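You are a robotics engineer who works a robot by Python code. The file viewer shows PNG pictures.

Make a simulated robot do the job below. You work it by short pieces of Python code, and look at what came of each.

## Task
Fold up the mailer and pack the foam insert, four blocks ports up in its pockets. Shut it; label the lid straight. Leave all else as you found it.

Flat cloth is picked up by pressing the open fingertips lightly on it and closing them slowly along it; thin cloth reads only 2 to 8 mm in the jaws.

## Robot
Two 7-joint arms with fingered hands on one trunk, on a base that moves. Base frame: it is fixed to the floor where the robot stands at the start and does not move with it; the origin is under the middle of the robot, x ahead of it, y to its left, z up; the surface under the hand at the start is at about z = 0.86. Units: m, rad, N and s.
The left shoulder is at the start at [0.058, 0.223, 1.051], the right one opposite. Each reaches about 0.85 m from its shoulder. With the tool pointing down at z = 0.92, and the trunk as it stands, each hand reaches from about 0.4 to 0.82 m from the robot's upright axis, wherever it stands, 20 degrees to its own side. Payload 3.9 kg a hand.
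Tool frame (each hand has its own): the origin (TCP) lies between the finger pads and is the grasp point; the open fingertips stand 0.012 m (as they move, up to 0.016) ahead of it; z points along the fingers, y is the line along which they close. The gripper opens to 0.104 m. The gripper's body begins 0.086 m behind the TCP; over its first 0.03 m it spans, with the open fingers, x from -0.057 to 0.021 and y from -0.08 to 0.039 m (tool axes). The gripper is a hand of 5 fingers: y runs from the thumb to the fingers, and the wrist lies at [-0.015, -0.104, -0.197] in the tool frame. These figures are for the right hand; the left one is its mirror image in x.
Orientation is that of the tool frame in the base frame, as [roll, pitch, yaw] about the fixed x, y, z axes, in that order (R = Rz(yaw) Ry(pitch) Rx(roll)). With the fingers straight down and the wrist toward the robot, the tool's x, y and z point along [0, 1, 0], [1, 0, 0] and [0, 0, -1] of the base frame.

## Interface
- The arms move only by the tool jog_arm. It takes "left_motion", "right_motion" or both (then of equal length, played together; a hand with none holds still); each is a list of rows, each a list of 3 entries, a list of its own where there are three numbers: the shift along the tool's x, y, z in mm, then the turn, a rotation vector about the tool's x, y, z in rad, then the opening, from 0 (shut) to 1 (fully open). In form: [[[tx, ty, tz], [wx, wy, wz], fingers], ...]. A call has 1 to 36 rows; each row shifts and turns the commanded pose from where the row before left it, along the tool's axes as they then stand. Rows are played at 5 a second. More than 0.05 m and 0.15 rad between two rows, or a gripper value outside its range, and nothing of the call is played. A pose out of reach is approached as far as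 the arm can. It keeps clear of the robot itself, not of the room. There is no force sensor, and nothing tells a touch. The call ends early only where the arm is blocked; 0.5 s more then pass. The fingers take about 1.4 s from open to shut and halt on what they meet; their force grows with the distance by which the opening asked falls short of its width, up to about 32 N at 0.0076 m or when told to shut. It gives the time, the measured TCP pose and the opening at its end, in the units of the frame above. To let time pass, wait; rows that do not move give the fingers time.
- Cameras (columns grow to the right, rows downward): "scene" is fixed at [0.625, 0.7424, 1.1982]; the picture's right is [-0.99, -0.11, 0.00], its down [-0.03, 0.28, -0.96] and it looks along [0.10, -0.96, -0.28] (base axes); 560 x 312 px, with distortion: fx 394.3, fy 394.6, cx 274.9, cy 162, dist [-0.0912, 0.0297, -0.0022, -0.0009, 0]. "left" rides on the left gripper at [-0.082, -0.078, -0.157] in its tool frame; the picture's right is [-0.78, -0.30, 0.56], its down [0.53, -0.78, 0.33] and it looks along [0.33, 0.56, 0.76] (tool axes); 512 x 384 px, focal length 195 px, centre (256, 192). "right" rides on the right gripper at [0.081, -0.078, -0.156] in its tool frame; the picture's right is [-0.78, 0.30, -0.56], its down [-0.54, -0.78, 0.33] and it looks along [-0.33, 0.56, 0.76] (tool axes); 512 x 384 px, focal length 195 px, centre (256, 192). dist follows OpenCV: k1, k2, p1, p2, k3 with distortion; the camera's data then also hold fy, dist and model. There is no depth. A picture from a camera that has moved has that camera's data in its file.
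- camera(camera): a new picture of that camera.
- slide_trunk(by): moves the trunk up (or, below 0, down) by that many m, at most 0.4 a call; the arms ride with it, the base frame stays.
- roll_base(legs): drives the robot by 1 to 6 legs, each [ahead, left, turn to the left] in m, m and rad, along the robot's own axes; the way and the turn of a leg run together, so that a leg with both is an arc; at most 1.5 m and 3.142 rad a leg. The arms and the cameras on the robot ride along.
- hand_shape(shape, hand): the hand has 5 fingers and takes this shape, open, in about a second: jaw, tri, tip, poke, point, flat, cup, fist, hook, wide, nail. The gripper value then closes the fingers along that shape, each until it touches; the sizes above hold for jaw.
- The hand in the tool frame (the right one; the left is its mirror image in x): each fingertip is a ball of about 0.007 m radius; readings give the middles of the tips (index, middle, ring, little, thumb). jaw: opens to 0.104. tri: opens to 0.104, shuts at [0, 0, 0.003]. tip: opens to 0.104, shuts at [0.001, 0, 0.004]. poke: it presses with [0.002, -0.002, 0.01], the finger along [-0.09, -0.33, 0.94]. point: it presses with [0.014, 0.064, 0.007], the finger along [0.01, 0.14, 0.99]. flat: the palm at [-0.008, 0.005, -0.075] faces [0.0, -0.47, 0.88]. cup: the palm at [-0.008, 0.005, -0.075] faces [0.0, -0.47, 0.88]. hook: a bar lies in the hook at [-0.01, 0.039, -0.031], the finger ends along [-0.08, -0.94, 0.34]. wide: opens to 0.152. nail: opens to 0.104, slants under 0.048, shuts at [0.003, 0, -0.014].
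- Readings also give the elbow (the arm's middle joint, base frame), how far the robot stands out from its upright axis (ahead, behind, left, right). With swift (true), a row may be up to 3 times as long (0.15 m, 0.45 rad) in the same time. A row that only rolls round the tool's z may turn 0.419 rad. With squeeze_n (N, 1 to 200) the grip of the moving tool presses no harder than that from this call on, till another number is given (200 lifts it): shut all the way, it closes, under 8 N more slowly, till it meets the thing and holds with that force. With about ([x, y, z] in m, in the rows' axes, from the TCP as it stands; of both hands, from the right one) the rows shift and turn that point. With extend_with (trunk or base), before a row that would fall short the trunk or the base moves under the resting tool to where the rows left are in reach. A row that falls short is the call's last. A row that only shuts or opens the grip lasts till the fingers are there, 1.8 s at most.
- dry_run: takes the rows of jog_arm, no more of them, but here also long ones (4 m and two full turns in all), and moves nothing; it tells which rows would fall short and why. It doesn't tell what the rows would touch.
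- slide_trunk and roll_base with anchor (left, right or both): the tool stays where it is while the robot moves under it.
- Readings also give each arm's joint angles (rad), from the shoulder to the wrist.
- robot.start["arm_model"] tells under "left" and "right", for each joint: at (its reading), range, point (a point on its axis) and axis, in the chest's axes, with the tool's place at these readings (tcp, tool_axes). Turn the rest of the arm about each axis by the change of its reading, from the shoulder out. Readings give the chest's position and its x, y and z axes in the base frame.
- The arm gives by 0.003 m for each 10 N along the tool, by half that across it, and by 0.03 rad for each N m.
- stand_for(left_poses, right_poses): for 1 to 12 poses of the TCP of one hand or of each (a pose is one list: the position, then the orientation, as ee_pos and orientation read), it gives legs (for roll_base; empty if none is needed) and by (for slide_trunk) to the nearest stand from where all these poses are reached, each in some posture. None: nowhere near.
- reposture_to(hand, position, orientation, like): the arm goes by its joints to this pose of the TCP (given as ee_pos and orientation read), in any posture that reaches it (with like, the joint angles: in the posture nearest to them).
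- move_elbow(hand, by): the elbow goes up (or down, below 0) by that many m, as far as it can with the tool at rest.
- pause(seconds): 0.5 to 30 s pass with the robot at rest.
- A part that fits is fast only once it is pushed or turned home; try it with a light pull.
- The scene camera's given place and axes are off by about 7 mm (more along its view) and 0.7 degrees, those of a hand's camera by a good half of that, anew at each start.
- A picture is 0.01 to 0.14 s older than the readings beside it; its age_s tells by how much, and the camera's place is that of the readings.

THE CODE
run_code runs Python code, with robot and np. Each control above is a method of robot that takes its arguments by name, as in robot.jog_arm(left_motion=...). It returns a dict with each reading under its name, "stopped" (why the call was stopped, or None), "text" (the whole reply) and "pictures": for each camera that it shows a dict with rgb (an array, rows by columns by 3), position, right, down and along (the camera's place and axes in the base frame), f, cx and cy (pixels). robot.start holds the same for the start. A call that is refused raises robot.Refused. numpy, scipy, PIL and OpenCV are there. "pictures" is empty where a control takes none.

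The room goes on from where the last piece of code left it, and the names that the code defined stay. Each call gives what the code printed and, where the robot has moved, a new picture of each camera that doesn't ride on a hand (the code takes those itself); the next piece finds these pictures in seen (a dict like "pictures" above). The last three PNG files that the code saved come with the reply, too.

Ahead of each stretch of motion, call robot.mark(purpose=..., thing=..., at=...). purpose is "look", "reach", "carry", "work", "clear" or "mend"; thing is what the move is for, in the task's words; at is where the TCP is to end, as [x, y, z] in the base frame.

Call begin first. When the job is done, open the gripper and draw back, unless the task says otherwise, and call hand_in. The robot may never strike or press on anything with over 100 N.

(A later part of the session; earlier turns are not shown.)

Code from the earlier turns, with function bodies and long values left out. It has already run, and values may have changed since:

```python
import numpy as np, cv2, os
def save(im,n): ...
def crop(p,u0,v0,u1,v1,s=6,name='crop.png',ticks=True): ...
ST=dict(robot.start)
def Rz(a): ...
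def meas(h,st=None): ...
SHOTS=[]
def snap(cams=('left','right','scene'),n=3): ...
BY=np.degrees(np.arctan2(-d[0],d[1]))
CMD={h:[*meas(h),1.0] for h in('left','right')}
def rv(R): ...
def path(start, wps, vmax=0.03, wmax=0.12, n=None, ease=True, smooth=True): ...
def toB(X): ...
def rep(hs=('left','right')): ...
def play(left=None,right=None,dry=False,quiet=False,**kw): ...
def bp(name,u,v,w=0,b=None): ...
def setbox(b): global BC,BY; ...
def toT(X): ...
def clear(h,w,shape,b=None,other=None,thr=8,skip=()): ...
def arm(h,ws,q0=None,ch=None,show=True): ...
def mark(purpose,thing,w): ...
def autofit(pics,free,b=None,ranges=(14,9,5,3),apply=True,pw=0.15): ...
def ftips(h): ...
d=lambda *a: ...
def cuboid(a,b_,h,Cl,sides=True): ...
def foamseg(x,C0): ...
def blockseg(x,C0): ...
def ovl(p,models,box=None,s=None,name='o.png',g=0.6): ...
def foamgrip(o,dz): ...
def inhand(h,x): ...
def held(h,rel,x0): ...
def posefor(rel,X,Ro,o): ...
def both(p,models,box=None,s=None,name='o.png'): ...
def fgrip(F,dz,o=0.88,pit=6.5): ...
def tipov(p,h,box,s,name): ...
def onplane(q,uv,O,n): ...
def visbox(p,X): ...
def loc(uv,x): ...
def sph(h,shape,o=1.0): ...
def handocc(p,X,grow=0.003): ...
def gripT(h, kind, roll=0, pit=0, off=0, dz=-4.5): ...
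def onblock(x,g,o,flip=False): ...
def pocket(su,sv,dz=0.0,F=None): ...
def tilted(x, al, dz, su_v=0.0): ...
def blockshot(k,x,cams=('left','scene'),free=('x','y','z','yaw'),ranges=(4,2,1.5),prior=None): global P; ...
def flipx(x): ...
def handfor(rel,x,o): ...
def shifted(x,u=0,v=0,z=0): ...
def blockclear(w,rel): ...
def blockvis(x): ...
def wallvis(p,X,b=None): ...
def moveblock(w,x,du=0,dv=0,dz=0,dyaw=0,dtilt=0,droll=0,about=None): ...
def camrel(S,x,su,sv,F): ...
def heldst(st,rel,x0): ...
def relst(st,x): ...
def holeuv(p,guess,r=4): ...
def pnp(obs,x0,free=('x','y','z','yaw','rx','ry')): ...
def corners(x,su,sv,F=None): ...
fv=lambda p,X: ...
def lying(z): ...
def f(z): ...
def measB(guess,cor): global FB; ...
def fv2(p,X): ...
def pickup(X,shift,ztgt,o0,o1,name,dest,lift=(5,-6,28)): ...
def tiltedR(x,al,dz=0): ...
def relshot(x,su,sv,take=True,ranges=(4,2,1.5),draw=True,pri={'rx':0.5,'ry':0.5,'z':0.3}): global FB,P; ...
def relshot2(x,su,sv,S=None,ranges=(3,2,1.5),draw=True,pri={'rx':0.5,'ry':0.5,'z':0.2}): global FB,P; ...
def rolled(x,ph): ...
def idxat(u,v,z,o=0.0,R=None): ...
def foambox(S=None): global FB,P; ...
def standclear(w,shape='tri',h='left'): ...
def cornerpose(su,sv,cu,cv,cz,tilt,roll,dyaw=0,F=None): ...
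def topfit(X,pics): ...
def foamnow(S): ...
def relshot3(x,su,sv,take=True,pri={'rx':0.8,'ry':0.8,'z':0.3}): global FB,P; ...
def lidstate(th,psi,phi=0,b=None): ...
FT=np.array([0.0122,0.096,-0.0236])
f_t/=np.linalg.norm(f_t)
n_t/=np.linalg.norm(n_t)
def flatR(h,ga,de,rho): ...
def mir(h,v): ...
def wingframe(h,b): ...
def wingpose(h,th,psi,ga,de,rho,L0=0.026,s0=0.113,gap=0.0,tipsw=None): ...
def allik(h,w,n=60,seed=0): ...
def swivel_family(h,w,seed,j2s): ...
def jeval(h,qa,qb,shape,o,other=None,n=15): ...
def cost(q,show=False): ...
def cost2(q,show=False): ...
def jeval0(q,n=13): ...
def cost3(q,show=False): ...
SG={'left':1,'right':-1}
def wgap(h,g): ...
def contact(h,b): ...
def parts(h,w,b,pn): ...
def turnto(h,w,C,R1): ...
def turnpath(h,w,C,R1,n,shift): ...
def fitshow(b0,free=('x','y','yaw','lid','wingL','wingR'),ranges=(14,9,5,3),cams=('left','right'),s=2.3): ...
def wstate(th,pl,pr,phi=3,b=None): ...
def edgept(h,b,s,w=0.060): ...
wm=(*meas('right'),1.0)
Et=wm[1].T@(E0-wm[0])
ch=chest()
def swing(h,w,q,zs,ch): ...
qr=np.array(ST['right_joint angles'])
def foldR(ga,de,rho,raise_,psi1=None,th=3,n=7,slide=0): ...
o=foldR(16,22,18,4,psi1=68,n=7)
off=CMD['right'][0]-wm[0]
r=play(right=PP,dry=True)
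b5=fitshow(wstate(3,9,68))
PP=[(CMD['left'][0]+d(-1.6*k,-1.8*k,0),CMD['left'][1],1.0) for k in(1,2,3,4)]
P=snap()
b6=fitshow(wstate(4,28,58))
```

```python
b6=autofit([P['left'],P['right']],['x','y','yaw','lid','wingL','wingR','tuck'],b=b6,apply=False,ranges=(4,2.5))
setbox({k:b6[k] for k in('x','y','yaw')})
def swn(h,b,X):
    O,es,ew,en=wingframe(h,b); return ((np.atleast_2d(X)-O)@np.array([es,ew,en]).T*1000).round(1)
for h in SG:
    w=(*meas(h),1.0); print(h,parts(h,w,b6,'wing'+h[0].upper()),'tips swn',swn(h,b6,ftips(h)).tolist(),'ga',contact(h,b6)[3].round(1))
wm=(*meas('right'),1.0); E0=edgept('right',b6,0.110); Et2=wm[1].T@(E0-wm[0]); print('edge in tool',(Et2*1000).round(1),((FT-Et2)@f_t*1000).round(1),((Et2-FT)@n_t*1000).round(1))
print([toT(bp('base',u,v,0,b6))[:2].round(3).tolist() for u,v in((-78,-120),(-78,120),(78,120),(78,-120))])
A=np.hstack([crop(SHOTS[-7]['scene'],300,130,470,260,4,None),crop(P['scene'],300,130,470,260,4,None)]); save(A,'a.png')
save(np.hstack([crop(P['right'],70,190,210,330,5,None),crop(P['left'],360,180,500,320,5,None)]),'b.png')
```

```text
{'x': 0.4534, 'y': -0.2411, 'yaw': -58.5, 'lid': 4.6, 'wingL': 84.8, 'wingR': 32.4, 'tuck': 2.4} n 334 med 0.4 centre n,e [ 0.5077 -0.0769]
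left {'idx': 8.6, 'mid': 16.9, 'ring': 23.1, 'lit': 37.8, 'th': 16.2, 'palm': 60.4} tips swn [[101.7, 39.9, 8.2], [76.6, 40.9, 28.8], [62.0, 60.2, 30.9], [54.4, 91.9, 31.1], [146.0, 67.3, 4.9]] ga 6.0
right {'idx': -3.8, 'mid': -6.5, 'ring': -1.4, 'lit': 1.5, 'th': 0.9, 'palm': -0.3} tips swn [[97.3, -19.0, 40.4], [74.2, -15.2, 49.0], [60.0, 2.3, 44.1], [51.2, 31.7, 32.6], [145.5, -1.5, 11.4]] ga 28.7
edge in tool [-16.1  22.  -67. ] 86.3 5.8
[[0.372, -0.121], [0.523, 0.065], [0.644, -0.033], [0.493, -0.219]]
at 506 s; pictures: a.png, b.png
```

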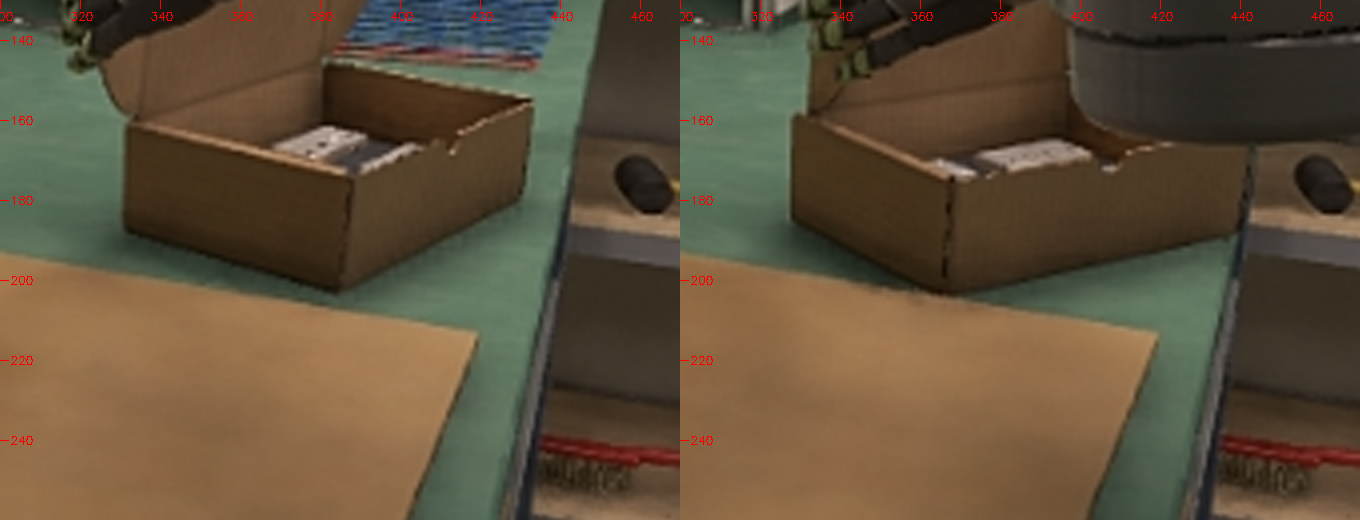

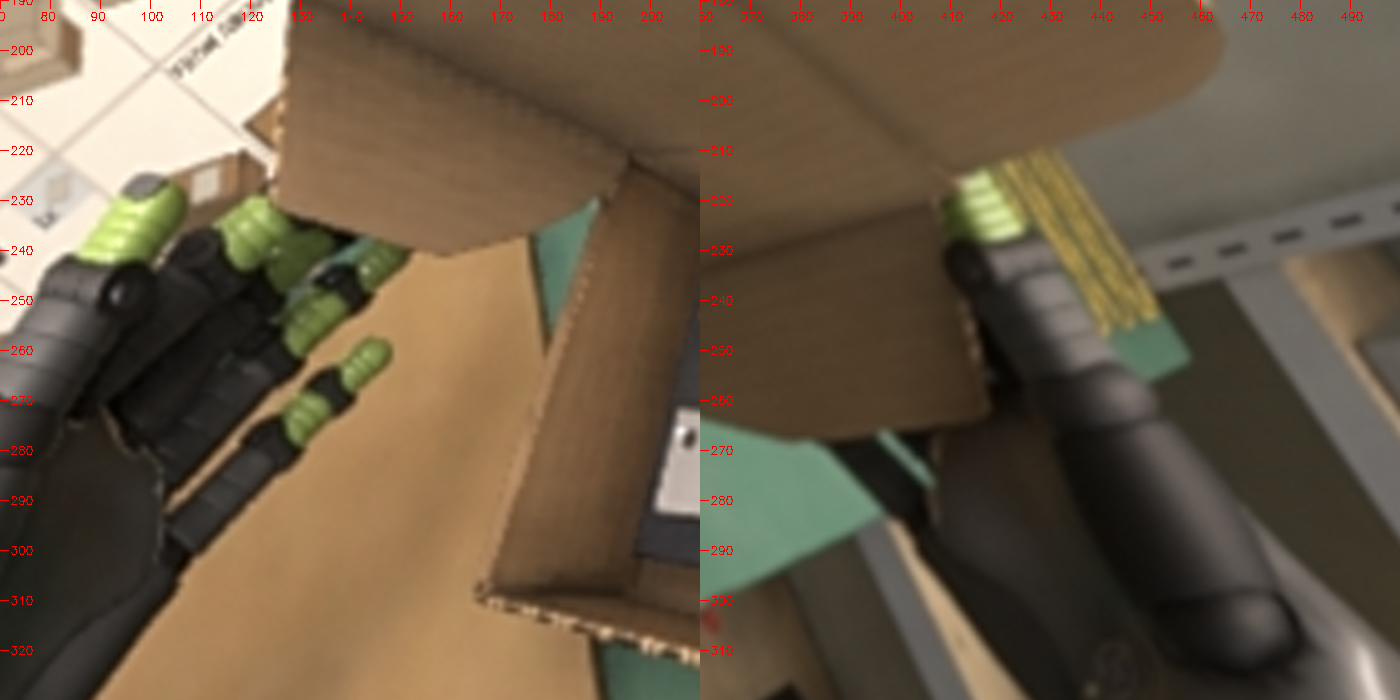

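```python
PV=ftips('left')[0].copy()
def boxrot(b,al,PV,**kw):
    c=PV+Rz(al)@(np.array([b['x'],b['y'],PV[2]])-PV); o=dict(b); o.update(x=c[0],y=c[1],yaw=b['yaw']+al); o.update(kw); return o
def RofB(h,b,ga,de,rho): return Rz(b['yaw']-BY)@flatR(h,ga,de,rho)
R0=CMD['right'][1]; f0=(R0@f_t)@Rz(BY); ga0=np.degrees(np.arctan2(f0[1],f0[0])); print('ga0',ga0)
off=CMD['right'][0]+CMD['right'][1]@Et2-E0; print('off',(off@Rz(BY)*1000).round(1))
ARC=[]
for al,ga,psi,th in((1,28,33,0),(3,26,35,-3),(6,23,38,-5),(9,20,41,-6),(12,18,44,-6),(14,17,46,-6),(17,16,50,-6),(20,16,54,-6),(23,16,57,-6),(26,16,60,-5),(28,16,62,-4)):
    b=boxrot(wstate(th,85,psi),al,PV); R=RofB('right',b,ga,22,18); w=(edgept('right',b,0.110)-R@Et2+off*0.6,R,1.0); ARC.append((w,b))
    print(al,toT(w[0])[:2].round(3),parts('right',w,b,'wingR'),clear('right',w,'flat',b,thr=12,skip=('wingR',)),clear('left',(*meas('left'),1.0),'flat',b,thr=12))
r=play(right=[x[0] for x in ARC],dry=True); arm('right',[x[0] for x in ARC]);
print('end centre',toT(np.array([b['x'],b['y'],0]))[:2],b['yaw'])
```

```text
ga0 29.852052408725033
off [-1.4  4.5 -1.1]
1 [ 0.477 -0.162] {'idx': -6.7, 'mid': -9.0, 'ring': -2.9, 'lit': -0.5, 'th': -0.7, 'palm': -1.9} ['lid:th 4', 'tuck:th 8'] ['wingL:idx 10']
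3 [ 0.489 -0.169] {'idx': -7.5, 'mid': -9.2, 'ring': -2.2, 'lit': 0.4, 'th': 0.6, 'palm': -1.6} ['lid:thT 4', 'tuck:thT 7'] ['wingL:idx 10']
6 [ 0.503 -0.176] {'idx': -7.7, 'mid': -9.4, 'ring': -1.9, 'lit': 1.0, 'th': 1.9, 'palm': -1.3} ['lid:thT 3', 'tuck:thT 6'] ['wingL:idx 11']
9 [ 0.517 -0.181] {'idx': -7.6, 'mid': -9.5, 'ring': -2.0, 'lit': 1.2, 'th': 2.8, 'palm': -1.2} ['lid:thT 3', 'tuck:thT 6'] ['wingL:idxT 11']
12 [ 0.527 -0.183] {'idx': -7.8, 'mid': -9.4, 'ring': -2.1, 'lit': 1.1, 'th': 2.3, 'palm': -1.2} ['lid:thT 2', 'tuck:thT 6'] ['wingL:idxT 11']
14 [ 0.534 -0.185] {'idx': -8.1, 'mid': -9.4, 'ring': -2.1, 'lit': 1.1, 'th': 1.5, 'palm': -1.2} ['lid:thT 1', 'tuck:thT 5'] ['wingL:idxT 11']
17 [ 0.543 -0.185] {'idx': -8.7, 'mid': -9.4, 'ring': -2.3, 'lit': 1.1, 'th': -0.8, 'palm': -1.2} ['lid:thT -2', 'tuck:thT 2'] ['wingL:idxT 11']
20 [ 0.552 -0.184] {'idx': -9.1, 'mid': -9.4, 'ring': -2.4, 'lit': 1.2, 'th': -2.9, 'palm': -1.3} ['lid:thT -5', 'tuck:thT -1'] ['wingL:idxT 11']
23 [ 0.56  -0.184] {'idx': -9.2, 'mid': -9.4, 'ring': -2.6, 'lit': 1.3, 'th': -3.1, 'palm': -1.4} ['lid:thT -8', 'tuck:thT -4'] ['wingL:idxT 10']
26 [ 0.567 -0.183] {'idx': -9.6, 'mid': -9.3, 'ring': -2.6, 'lit': 1.0, 'th': -3.6, 'palm': -1.7} ['lid:thT -7', 'tuck:thT -5'] ['wingL:idxT 10']
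28 [ 0.571 -0.182] {'idx': -10.0, 'mid': -9.3, 'ring': -2.8, 'lit': 0.7, 'th': -3.2, 'palm': -2.0} ['lid:thT -7', 'tuck:thT -5'] ['wingL:idxT 10']
11 rows: ['every row is in reach']
right [-0.95  1.81  0.71  2.28  0.33 -0.6   2.8 ] err 0.0 0.0 elbB [-120. -545.  351.] wrB [ -73. -260.  259.]
right [-0.95  1.83  0.71  2.23  0.35 -0.57  2.8 ] err 0.0 0.0 elbB [-117. -540.  355.] wrB [ -60. -258.  261.]
right [-0.95  1.86  0.71  2.17  0.37 -0.53  2.8 ] err 0.0 0.0 elbB [-111. -533.  360.] wrB [ -44. -254.  262.]
right [-0.96  1.89  0.72  2.12  0.38 -0.5   2.81] err 0.0 0.0 elbB [-106. -525.  365.] wrB [ -31. -249.  263.]
right [-0.97  1.92  0.72  2.07  0.4  -0.45  2.8 ] err 0.0 0.0 elbB [-101. -518.  369.] wrB [ -18. -246.  263.]
right [-0.97  1.94  0.71  2.04  0.41 -0.41  2.79] err 0.0 0.0 elbB [ -98. -513.  372.] wrB [  -9. -245.  263.]
right [-0.97  1.97  0.7   1.98  0.43 -0.34  2.77] err 0.0 0.0 elbB [ -94. -505.  377.] wrB [   5. -242.  264.]
right [-0.95  2.01  0.67  1.92  0.45 -0.25  2.75] err 0.0 0.0 elbB [ -90. -496.  384.] wrB [  20. -241.  264.]
right [-0.95  2.06  0.64  1.85  0.47 -0.15  2.74] err 0.0 0.0 elbB [ -86. -486.  392.] wrB [  37. -239.  264.]
right [-0.95  2.1   0.61  1.79  0.47 -0.05  2.74] err 0.0 0.0 elbB [ -81. -475.  398.] wrB [  51. -238.  263.]
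right [-0.95  2.12  0.6   1.75  0.47  0.01  2.74] err 0.0 0.0 elbB [ -79. -468.  401.] wrB [  60. -237.  263.]
right [-0.95  2.12  0.6   1.75  0.47  0.01  2.74] err 0.0 0.0 elbB [ -79. -468.  401.] wrB [  60. -237.  263.]
end centre [ 0.55299143 -0.11576394] -30.462551066693045
at 506 s; pictures: scene
```

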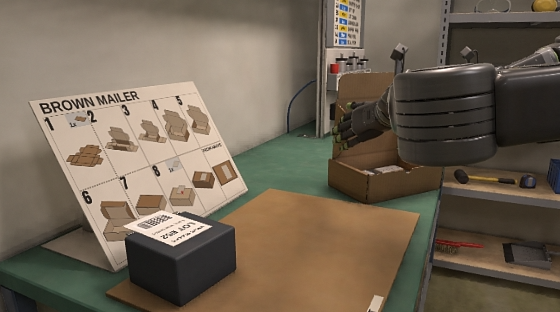

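```python
ARC=[]
for al,ga,psi,th in((1,28.5,33,1),(3,26.5,34,-2),(6,23.5,36,-4),(9,20.5,38,-5),(12,17.5,40,-6),(14,15.5,41,-6)):
    b=boxrot(wstate(th,85,psi),al,PV); R=RofB('right',b,ga,22,18); w=(edgept('right',b,0.110)-R@Et2+off*0.6,R,1.0); ARC.append((w,b))
mark('mend','mailer, turned back from the bench edge',ARC[-1][0])
play(right=[x[0] for x in ARC]); rep(['left'])
print(ST['left_fingertips'][0],ST['right_fingertips'],ST['right_joint angles'])
P=snap(); b7=fitshow(ARC[-1][1],ranges=(20,14,9,5,3))
```

```text
right tcpB [ 96.9 -70.7 168.3] err [ 2.2 -1.6  0.3] rot [-0.4  0.2 -0.1] open 0.0961 | idx [193.4 -93.4 172.8] thumb [160.2 -97.6 215.9] | tool [0.0104, 0.0958, -0.0236] [0.0401, 0.0564, -0.0469] elb [-0.0379, -0.4234, 1.2358]
left tcpB [-34.7  59.6 163.9] err [-0.2  0.5  0.6] rot [0.2 0.2 0.5] open 0.0 | idx [ 35.9 133.9 167.8] thumb [  3.7 117.1 210.2] | tool [-0.0124, 0.0983, -0.0265] [-0.0412, 0.0551, -0.0468] elb [0.5033, 0.3262, 1.1353]
[-0.0124, 0.0983, -0.0265] [[0.0104, 0.0958, -0.0236], [-0.0119, 0.1064, -0.0203], [-0.0327, 0.0972, -0.0242], [-0.0544, 0.0757, -0.0359], [0.0401, 0.0564, -0.0469]] [-0.965, 1.932, 0.717, 2.032, 0.421, -0.431, 2.779]
{'x': 0.4658, 'y': -0.256, 'yaw': -47.1, 'lid': -1.4, 'wingL': 75.0, 'wingR': 24.6} n 295 med 0.45 centre n,e [ 0.5244 -0.0868]
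box shift u,v [19.2  2.8] theta -2.7
at 507 s; pictures: scene, r.png, l.png
```

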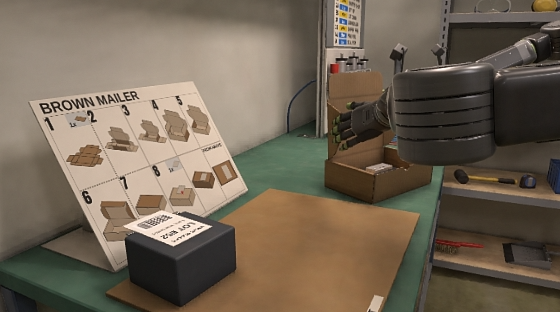

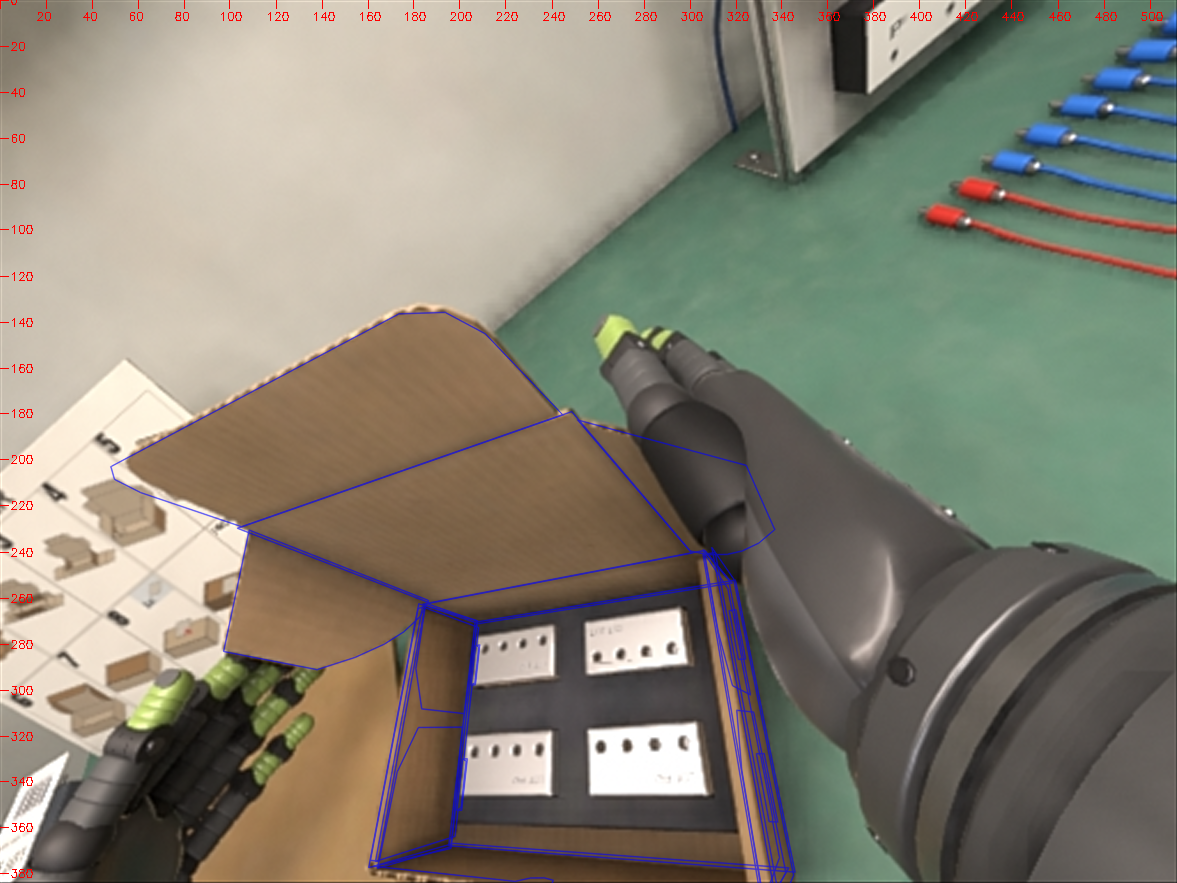

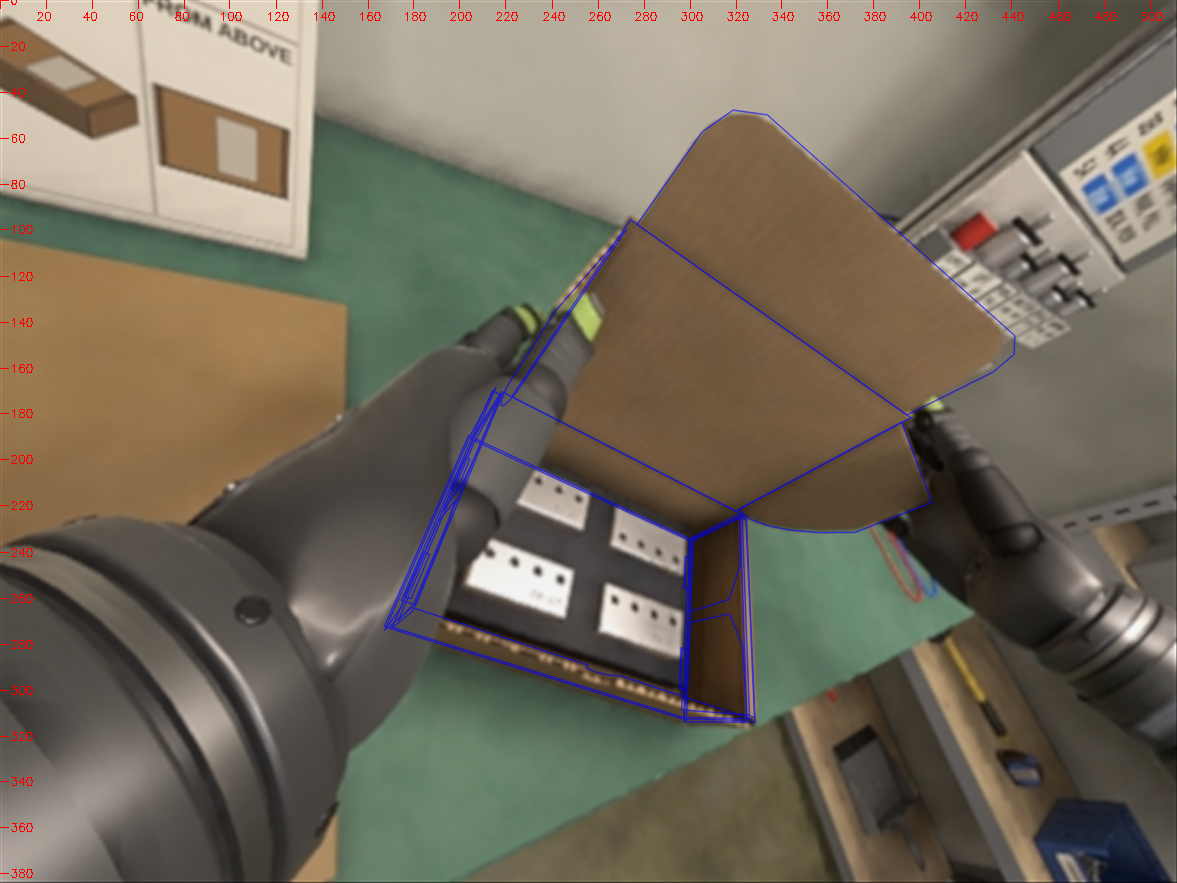

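```python
setbox({k:b7[k] for k in('x','y','yaw')})
for h in SG:
    w=(*meas(h),1.0); print(h,parts(h,w,b7,'wing'+h[0].upper()),'tips swn',swn(h,b7,ftips(h)).tolist())
wm=(*meas('right'),1.0); E0=edgept('right',b7,0.110); Et3=wm[1].T@(E0-wm[0]); print('edge in tool',(Et3*1000).round(1),((FT-Et3)@f_t*1000).round(1),((Et3-FT)@n_t*1000).round(1))
f0=(CMD['right'][1]@f_t)@Rz(BY); ga0=np.degrees(np.arctan2(f0[1],f0[0])); off=CMD['right'][0]+CMD['right'][1]@Et3-E0; print(ga0,(off@Rz(BY)*1000).round(1))
PV=ftips('left')[0].copy()+d(2,-2,0)
ARC=[]
for al,ga,psi in((2,16,26),(5,14,28),(8,12,30),(11,10.5,32),(13,9.5,33)):
    b=boxrot(dict(b7,wingR=psi),al,PV); R=RofB('right',b,ga,22,18); w=(edgept('right',b,0.110)-R@Et3+off,R,1.0); ARC.append((w,b))
    print(al,toT(w[0])[:2].round(3),parts('right',w,b,'wingR'),clear('right',w,'flat',b,thr=12,skip=('wingR',)),clear('left',(*meas('left'),1.0),'flat',b,thr=12))
PL=[(CMD['left'][0]+d(1.2*k,-0.6*k,0),CMD['left'][1],1.0) for k in range(1,6)]
r=play(right=[x[0] for x in ARC],left=PL,dry=True); arm('right',[ARC[-1][0]])
assert 'every row' in r['text']
mark('mend','mailer, turned back from the bench edge',ARC[-1][0])
play(right=[x[0] for x in ARC],left=PL)
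print(ST['left_fingertips'][0],ST['right_fingertips'],ST['right_joint angles'])
P=snap(); b8=fitshow(ARC[-1][1],ranges=(20,14,9,5,3))
```

```text
left {'idx': -6.2, 'mid': 2.4, 'ring': 8.5, 'lit': 33.2, 'th': 16.0, 'palm': 65.6} tips swn [[97.8, 43.9, 7.2], [72.6, 42.5, 12.1], [56.2, 60.1, 15.1], [45.4, 90.9, 16.6], [138.4, 76.8, -12.1]]
right {'idx': 2.1, 'mid': -0.8, 'ring': -2.9, 'lit': 1.5, 'th': 12.3, 'palm': -7.8} tips swn [[108.0, -9.0, 71.4], [85.6, -3.1, 80.6], [70.1, 11.6, 71.8], [58.8, 35.5, 52.4], [149.4, 3.6, 38.2]]
edge in tool [-22.3  14.4 -70.2] 94.5 7.4
18.122908173025092 [-1.7  1.9 -0.8]
2 [ 0.546 -0.193] {'idx': 0.1, 'mid': -3.0, 'ring': -5.3, 'lit': -1.0, 'th': 10.7, 'palm': -8.8} [] ['wingL:idx -6']
5 [ 0.557 -0.196] {'idx': 0.2, 'mid': -3.0, 'ring': -5.4, 'lit': -1.1, 'th': 10.8, 'palm': -8.8} [] ['wingL:idx -5']
8 [ 0.569 -0.199] {'idx': 0.2, 'mid': -3.0, 'ring': -5.4, 'lit': -1.1, 'th': 10.8, 'palm': -8.8} [] ['wingL:idx -4']
11 [ 0.58  -0.201] {'idx': 0.1, 'mid': -3.0, 'ring': -5.4, 'lit': -1.2, 'th': 10.7, 'palm': -8.9} [] ['wingL:idxT -4']
13 [ 0.588 -0.202] {'idx': 0.2, 'mid': -3.0, 'ring': -5.5, 'lit': -1.2, 'th': 10.7, 'palm': -8.9} [] ['wingL:idxT -4']
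5 rows: ['every row is in reach']
right [-1.01  2.09  0.7   1.78  0.47 -0.2   2.78] err 0.0 0.0 elbB [-189. -446.  388.] wrB [ -13. -234.  263.]
right [-1.01  2.09  0.7   1.78  0.47 -0.2   2.78] err 0.0 0.0 elbB [-189. -446.  388.] wrB [ -13. -234.  263.]
left tcpB [-34.8  64.1 165.4] err [0.8 1.3 2.1] rot [0.1 0.2 0.5] open 0.0962 | idx [ 47.5 119.8 168.8] thumb [ 14.1 112.9 211.7] | tool [-0.0124, 0.0957, -0.0239] [-0.0412, 0.0551, -0.0468] elb [0.5041, 0.32, 1.1373]
right tcpB [111.4 -74.6 169.1] err [ 1.9 -2.1  0.7] rot [-0.5  0.3 -0. ] open 0.0961 | idx [ 204.5 -108.6  173.7] thumb [ 171.  -108.7  216.8] | tool [0.0104, 0.0958, -0.0236] [0.0401, 0.0564, -0.0469] elb [0.0108, -0.418, 1.2522]
[-0.0124, 0.0957, -0.0239] [[0.0104, 0.0958, -0.0236], [-0.0119, 0.1064, -0.0203], [-0.0327, 0.0972, -0.0242], [-0.0544, 0.0757, -0.0359], [0.0401, 0.0564, -0.0469]] [-0.998, 2.087, 0.688, 1.777, 0.497, -0.195, 2.751]
{'x': 0.4811, 'y': -0.272, 'yaw': -36.7, 'lid': -4.5, 'wingL': 86.8, 'wingR': 24.3} n 274 med 0.52 centre n,e [ 0.5441 -0.0967]
box shift u,v [22.1  0.4] theta -5.8
at 509 s; pictures: scene, r.png, l.png
```

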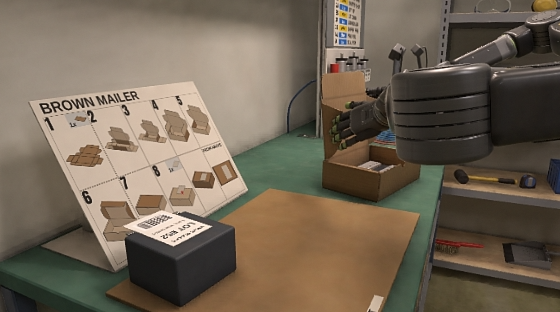

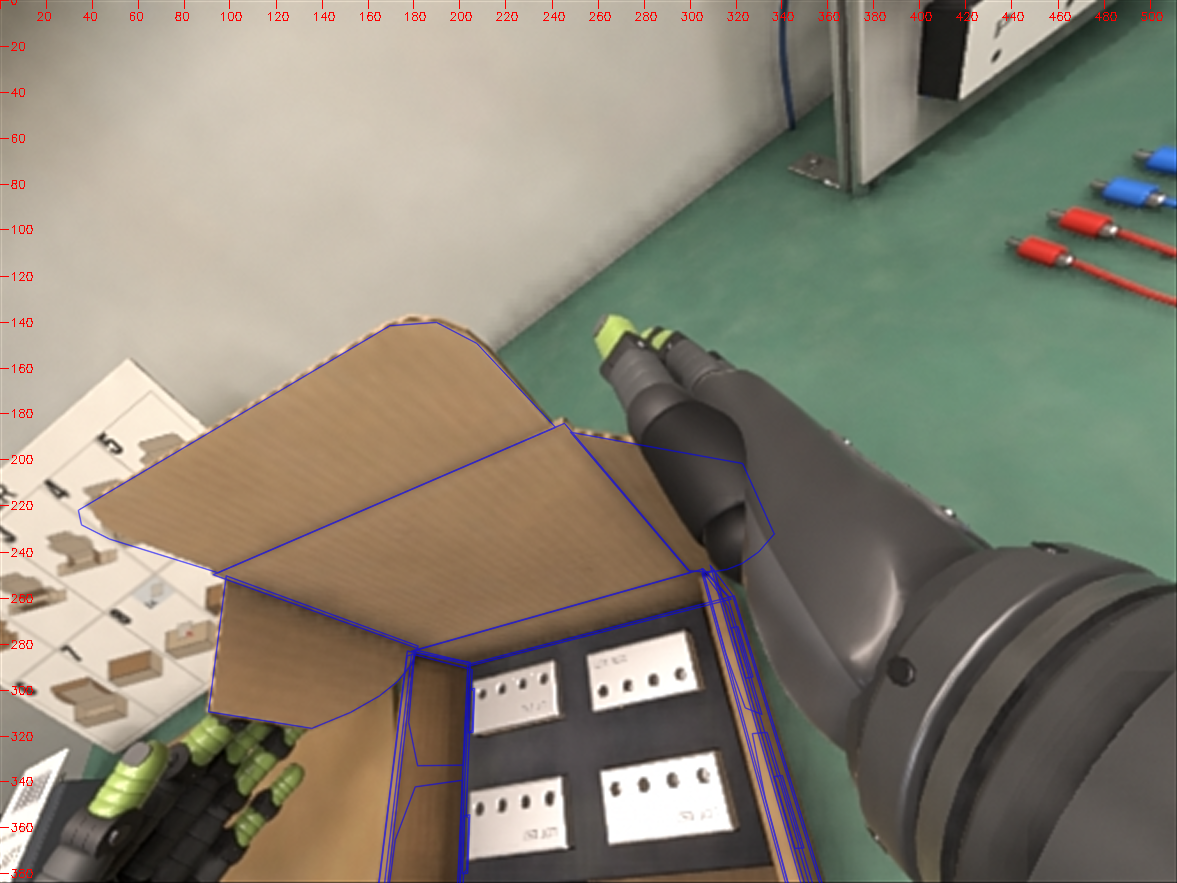

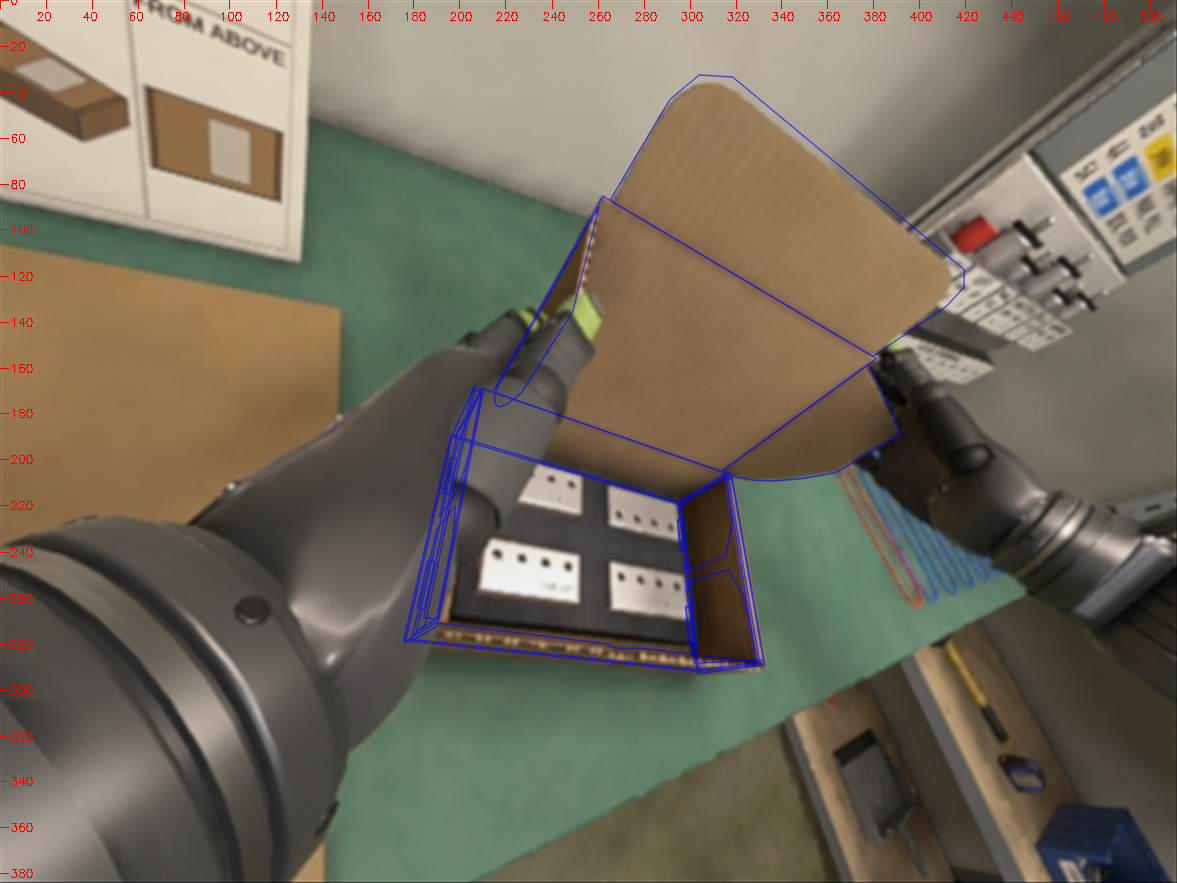

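```python
b8=autofit([P['left'],P['right']],['x','y','yaw','lid','wingL','wingR','tuck'],b=b8,apply=False,ranges=(4,2.5))
setbox({k:b8[k] for k in('x','y','yaw')})
print('left tips',swn('left',b8,ftips('left')).tolist()); f0=(CMD['left'][1]@mir('left',f_t))@Rz(BY); print('left ga',-np.degrees(np.arctan2(f0[1],f0[0])))
def wp(h,th,psi,ga,rho=28,de=22,**k): return wingpose(h,th,psi,ga,de,rho,**k)[0]
w=tuple(CMD['right'])
K=[(w[0]+d(-14,-9,1),w[1],1.0),wp('right',-3,28,15,21,L0=0.062,s0=0.113,gap=0.008),wp('right',-3,29,18,24,L0=0.030,s0=0.110,gap=0.004)]
RS=path(CMD['right'],K,0.022,0.1)
FO=[(-3,31,18,25,None),(-2,40,18,26,None),(-1,50,18,27,None),(0,60,18,28,None),(1,70,19,28,None),(1.5,79,20,28,(0.102,0.035)),(2,88,21,28,(0.102,0.035)),(3,97,22,28,(0.102,0.035))]
FR=[wp('right',th,psi,ga,rho,L0=0.027,s0=0.112,tipsw=t) for th,psi,ga,rho,t in FO]
for w in RS: print((toB(w[0]+w[1]@FT)*1000).round(),parts('right',w,wstate(-4,87,27),'wingR'))
for (th,psi,*_),w in zip(FO,FR): print(psi,(toB(w[0]+w[1]@FT)*1000).round(),swn('right',wstate(th,87,psi),w[0]+w[1]@FT),parts('right',w,wstate(th,87,psi),'wingR'))
rest=[wp('right',th,98,22,tipsw=(0.102,0.035)) for th in(14,22,30,38,45,52)]
r=play(right=RS+FR+rest,dry=True); arm('right',RS+FR+rest);
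```

```text
{'x': 0.4811, 'y': -0.2719, 'yaw': -36.9, 'lid': -4.2, 'wingL': 87.3, 'wingR': 22.8, 'tuck': 1.5} n 277 med 0.44 centre n,e [ 0.5441 -0.0966]
left tips [[97.1, 41.6, 3.9], [73.0, 35.3, 11.2], [55.9, 49.5, 20.9], [43.9, 76.8, 34.2], [136.5, 79.5, 1.3]]
left ga 19.66915141150598
[ 151. -142.  175.] {'idx': 4.0, 'mid': -1.4, 'ring': 2.2, 'lit': 6.6, 'th': 15.5, 'palm': -0.7}
[ 137. -150.  172.] {'idx': 1.9, 'mid': 5.4, 'ring': 10.3, 'lit': 15.6, 'th': 14.0, 'palm': 10.1}
[ 125. -157.  162.] {'idx': 1.9, 'mid': 11.9, 'ring': 17.5, 'lit': 24.8, 'th': 5.6, 'palm': 20.0}
[ 111. -162.  160.] {'idx': 5.9, 'mid': 16.3, 'ring': 23.1, 'lit': 33.7, 'th': 2.9, 'palm': 34.3}
[  94. -163.  164.] {'idx': 3.6, 'mid': 15.0, 'ring': 23.3, 'lit': 36.6, 'th': 3.7, 'palm': 49.4}
[  85. -163.  168.] {'idx': 1.9, 'mid': 13.5, 'ring': 22.2, 'lit': 36.4, 'th': 10.2, 'palm': 57.5}
31 [  80. -159.  171.] [[103.1  46.2  23.5]] {'idx': 0.3, 'mid': 11.7, 'ring': 20.7, 'lit': 34.2, 'th': 13.0, 'palm': 57.1}
40 [  70. -153.  171.] [[102.7  42.7  21. ]] {'idx': 0.4, 'mid': 11.9, 'ring': 21.1, 'lit': 34.9, 'th': 13.1, 'palm': 57.1}
50 [  61. -146.  171.] [[102.3  39.5  17.6]] {'idx': 0.4, 'mid': 12.1, 'ring': 21.5, 'lit': 35.6, 'th': 13.2, 'palm': 57.1}
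60 [  53. -137.  170.] [[101.9  36.8  13.8]] {'idx': 0.1, 'mid': 12.3, 'ring': 22.0, 'lit': 36.3, 'th': 13.2, 'palm': 57.1}
70 [  47. -128.  169.] [[101.5  34.8   9.2]] {'idx': -0.6, 'mid': 12.1, 'ring': 21.9, 'lit': 36.4, 'th': 13.3, 'palm': 56.8}
79 [  43. -122.  169.] [[102.   35.    8.2]] {'idx': -0.0, 'mid': 12.7, 'ring': 24.4, 'lit': 39.9, 'th': 14.1, 'palm': 59.2}
88 [  40. -116.  169.] [[102.   35.    8.2]] {'idx': -0.0, 'mid': 12.0, 'ring': 26.2, 'lit': 44.3, 'th': 14.9, 'palm': 62.1}
97 [  37. -111.  168.] [[102.   35.    8.2]] {'idx': -0.0, 'mid': 11.0, 'ring': 27.4, 'lit': 48.5, 'th': 16.6, 'palm': 65.6}
20 rows: ['every row is in reach']
right [-0.99  2.06  0.68  1.81  0.49 -0.2   2.75] err 0.0 0.0 elbB [-295. -409.  387.] wrB [ -84. -229.  264.]
right [-0.83  1.95  0.49  1.91  0.46 -0.13  2.63] err 0.0 0.0 elbB [-330. -434.  385.] wrB [-118. -264.  251.]
right [-0.58  1.95  0.24  2.    0.46 -0.11  2.58] err 0.0 0.0 elbB [-351. -440.  405.] wrB [-144. -270.  265.]
right [-0.56  1.92  0.24  2.12  0.43 -0.22  2.56] err 0.0 0.0 elbB [-357. -444.  402.] wrB [-170. -249.  265.]
right [-0.58  1.93  0.26  2.16  0.41 -0.22  2.55] err 0.0 0.0 elbB [-354. -443.  401.] wrB [-177. -239.  264.]
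right [-0.58  1.83  0.23  2.25  0.34 -0.28  2.51] err 0.0 0.0 elbB [-370. -457.  375.] wrB [-208. -237.  245.]
right [-0.75  1.72  0.31  2.3   0.17 -0.34  2.55] err 0.0 0.0 elbB [-383. -467.  340.] wrB [-234. -237.  210.]
right [-0.85  1.71  0.37  2.3   0.06 -0.35  2.62] err 0.0 0.0 elbB [-382. -467.  333.] wrB [-239. -237.  198.]
at 509 s; pictures: scene
```

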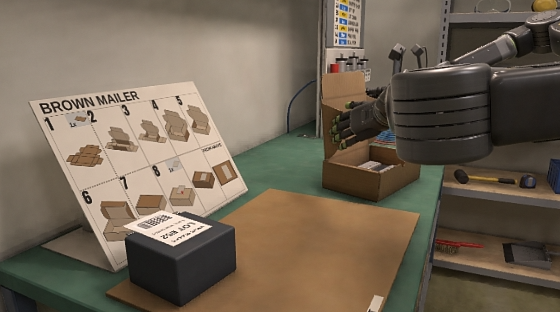

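```python
K[1]=wp('right',-3,28,15,21,L0=0.062,s0=0.122,gap=0.009)
RS=path(CMD['right'],K,0.02,0.1)
print([parts('right',w,wstate(-4,87,27),'wingR')['th'] for w in RS])
mark('work','right lid wing of the mailer',FR[2])
play(right=RS+FR[:3]); rep(['left'])
print(ST['left_fingertips'][0],ST['right_fingertips'][0],ST['right_joint angles'])
P=snap(); b9=fitshow(wstate(-1,87,50),ranges=(20,14,9,5,3))
for h in SG: print(h,swn(h,b9,ftips(h))[[0,1,4]].tolist())
```

```text
[15.4, 15.9, 14.1, 10.7, 9.0, 7.7, 10.2]
right tcpB [ -31.1 -113.8  154.6] err [ 0.5 -1.7 -1.4] rot [-0.1  0.  -0.2] open 0.0961 | idx [  60.5 -149.4  169.4] thumb [  25.3 -142.7  209.2] | tool [0.0111, 0.0956, -0.0248] [0.0401, 0.0564, -0.0469] elb [-0.0722, -0.4133, 1.264]
left tcpB [-44.8  72.5 165.5] err [0.9 1.  2.2] rot [0.2 0.2 0.6] open 0.0 | idx [ 44.7 111.2 167.4] thumb [ 12.  112.  211.7] | tool [-0.0115, 0.0943, -0.022] [-0.0412, 0.0551, -0.0468] elb [0.5041, 0.32, 1.1373]
[-0.0115, 0.0943, -0.022] [0.0111, 0.0956, -0.0248] [-0.534, 1.913, 0.215, 2.089, 0.49, -0.185, 2.498]
{'x': 0.4812, 'y': -0.273, 'yaw': -38.1, 'lid': -1.1, 'wingL': 88.6, 'wingR': 42.0} n 342 med 0.5 centre n,e [ 0.5445 -0.0977]
box shift u,v [ 0.7 -0.9] theta -2.4
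left [[97.5, 40.8, 5.1], [74.5, 34.8, 14.0], [140.5, 75.4, 4.3]]
right [[100.5, 42.7, 12.6], [78.5, 45.9, 25.7], [138.7, 63.1, -18.9]]
at 512 s; pictures: scene, r.png, l.png
```

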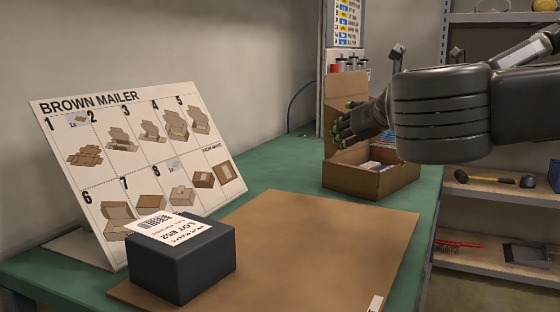

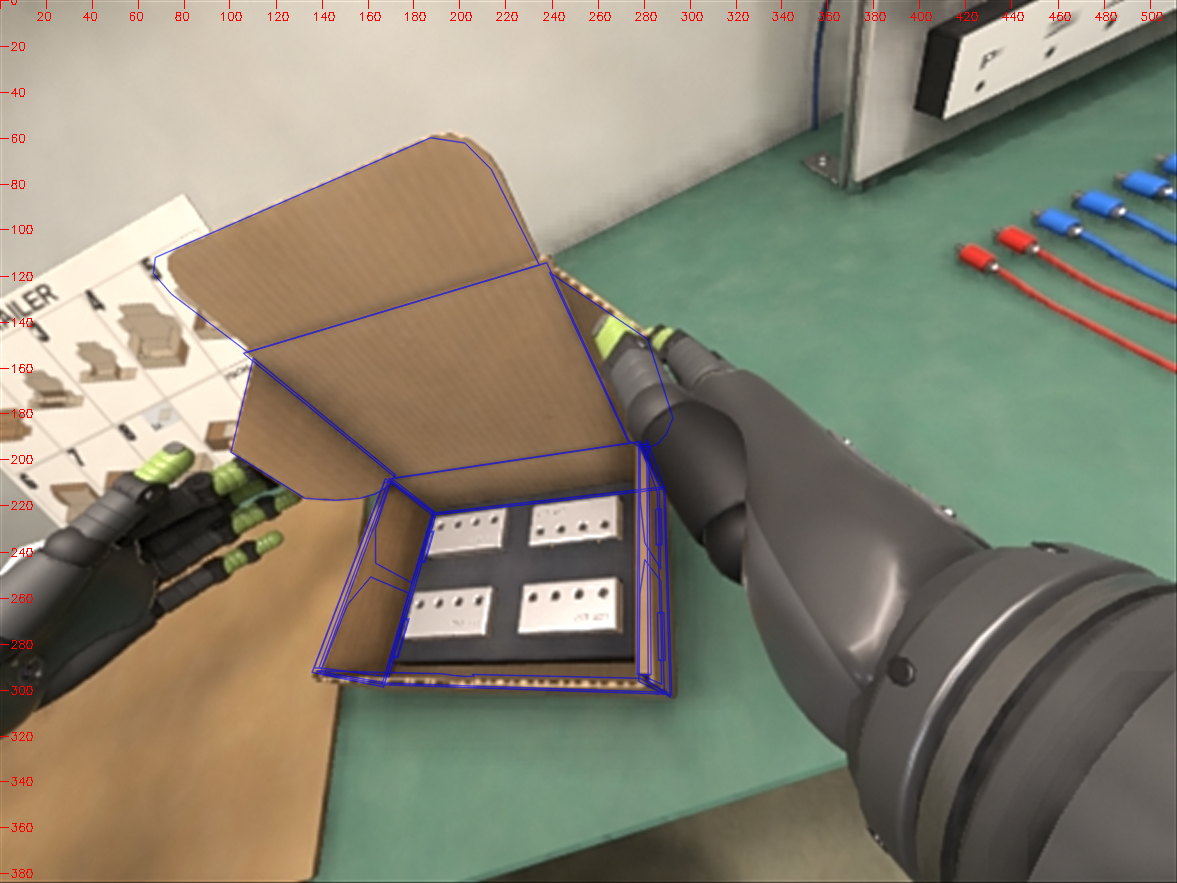

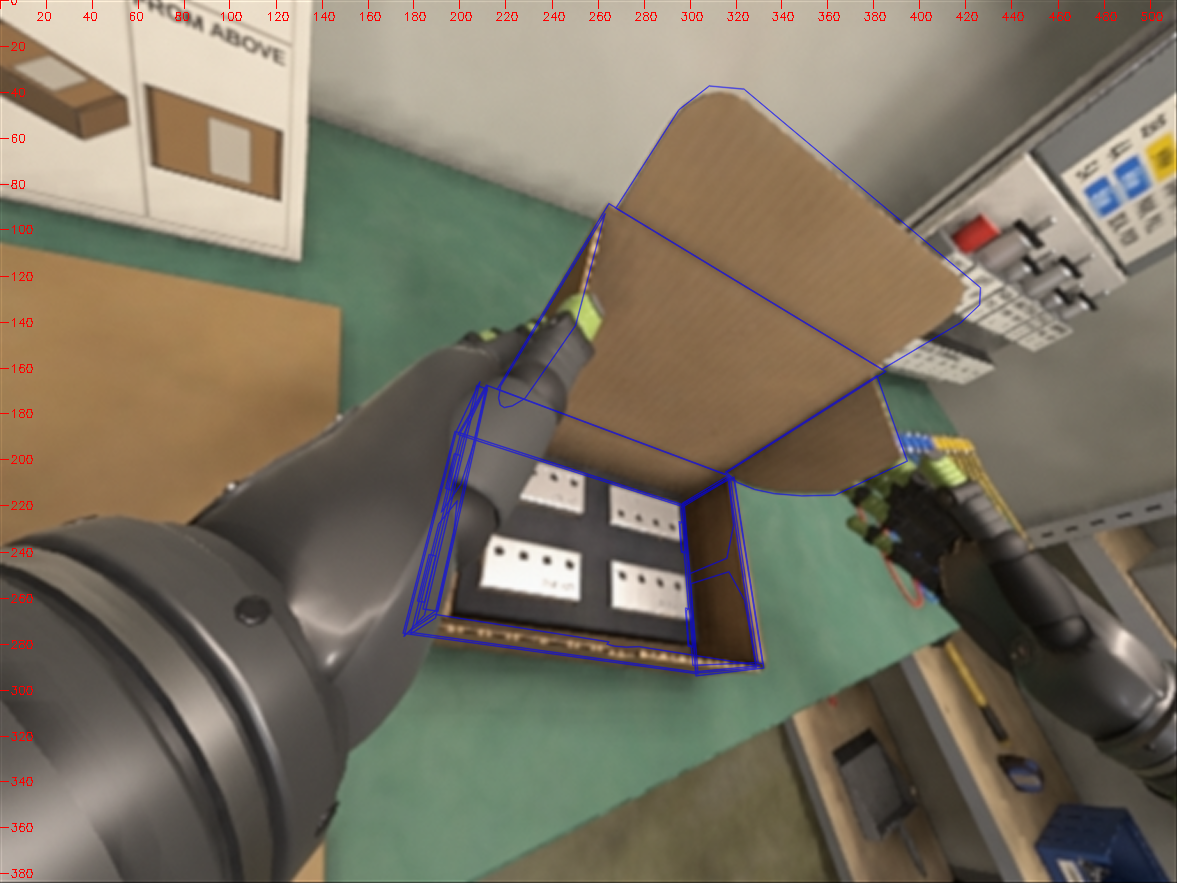

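```python
setbox({k:b9[k] for k in('x','y','yaw')})
FO=[(-2.5,50,18,27,None),(-2.5,58,17,28,None),(-2,66,17,28,None),(-2,74,18,28,(0.102,0.036)),(-1.5,82,19,28,(0.102,0.036)),(-1,90,20,28,(0.102,0.036)),(0,96,21,28,(0.102,0.036))]
FR=[wp('right',th,psi,ga,rho,L0=0.026,s0=0.112,tipsw=t,gap=-0.003) for th,psi,ga,rho,t in FO]
print([(toB(w[0]+w[1]@FT)*1000).round().tolist() for w in [CMD['right']]+FR])
wl=wp('left',0,96,21,tipsw=(0.100,0.038),gap=-0.002)
FL=[tuple(CMD['left'])]*2+path(CMD['left'],[wl],n=5)
print([(toB(w[0]+w[1]@mir('left',FT))*1000).round().tolist() for w in FL],np.degrees(np.linalg.norm(rv(CMD['left'][1].T@wl[1]))))
r=play(right=FR,left=FL,dry=True); assert 'every row' in r['text']
mark('work','lid wings of the mailer',FR[-1])
play(right=FR,left=FL)
print(ST['left_fingertips'][0],ST['right_fingertips'][0],ST['right_joint angles'])
P=snap(); b10=fitshow(wstate(0,96,94),ranges=(20,14,9,5,3))
for h in SG: print(h,swn(h,b10,ftips(h))[[0,1,4]].tolist())
```

```text
[[63.0, -144.0, 171.0], [62.0, -143.0, 172.0], [57.0, -137.0, 173.0], [52.0, -130.0, 172.0], [48.0, -122.0, 171.0], [46.0, -117.0, 171.0], [44.0, -112.0, 171.0], [42.0, -108.0, 170.0]]
[[43.0, 113.0, 167.0], [43.0, 113.0, 167.0], [42.0, 112.0, 167.0], [42.0, 112.0, 167.0], [41.0, 111.0, 168.0], [40.0, 110.0, 168.0], [40.0, 109.0, 168.0]] 13.197562022670011
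7 rows: ['every row is in reach']
left tcpB [-53.1  83.9 154.5] err [1.5 2.7 2.1] rot [-0.2 -0.1  0.6] open 0.0 | idx [ 43.1 117.  172.7] thumb [  3.1 108.3 210.8] | tool [-0.012, 0.0988, -0.0278] [-0.0412, 0.0551, -0.0468] elb [0.5116, 0.3197, 1.1702]
right tcpB [-51.5 -81.5 152.9] err [ 1.  -1.1 -1.5] rot [-0.2  0.2 -0.5] open 0.0 | idx [  43.2 -111.5  169.8] thumb [   6.  -106.3  208.2] | tool [0.0124, 0.0969, -0.025] [0.0401, 0.0564, -0.0469] elb [-0.0634, -0.4138, 1.2605]
[-0.012, 0.0988, -0.0278] [0.0124, 0.0969, -0.025] [-0.635, 1.911, 0.344, 2.183, 0.442, -0.298, 2.525]
{'x': 0.4797, 'y': -0.2733, 'yaw': -37.9, 'lid': 1.4, 'wingL': 81.4, 'wingR': 94.6} n 350 med 0.45 centre n,e [ 0.5432 -0.0985]
box shift u,v [-1.  -1.2] theta 0.1
left [[104.5, 34.6, 5.8], [81.1, 31.7, 14.4], [142.7, 72.8, -8.6]]
right [[101.6, 33.8, 6.2], [78.5, 27.3, 17.4], [140.1, 71.3, 3.9]]
at 514 s; pictures: scene, r.png, l.png
```

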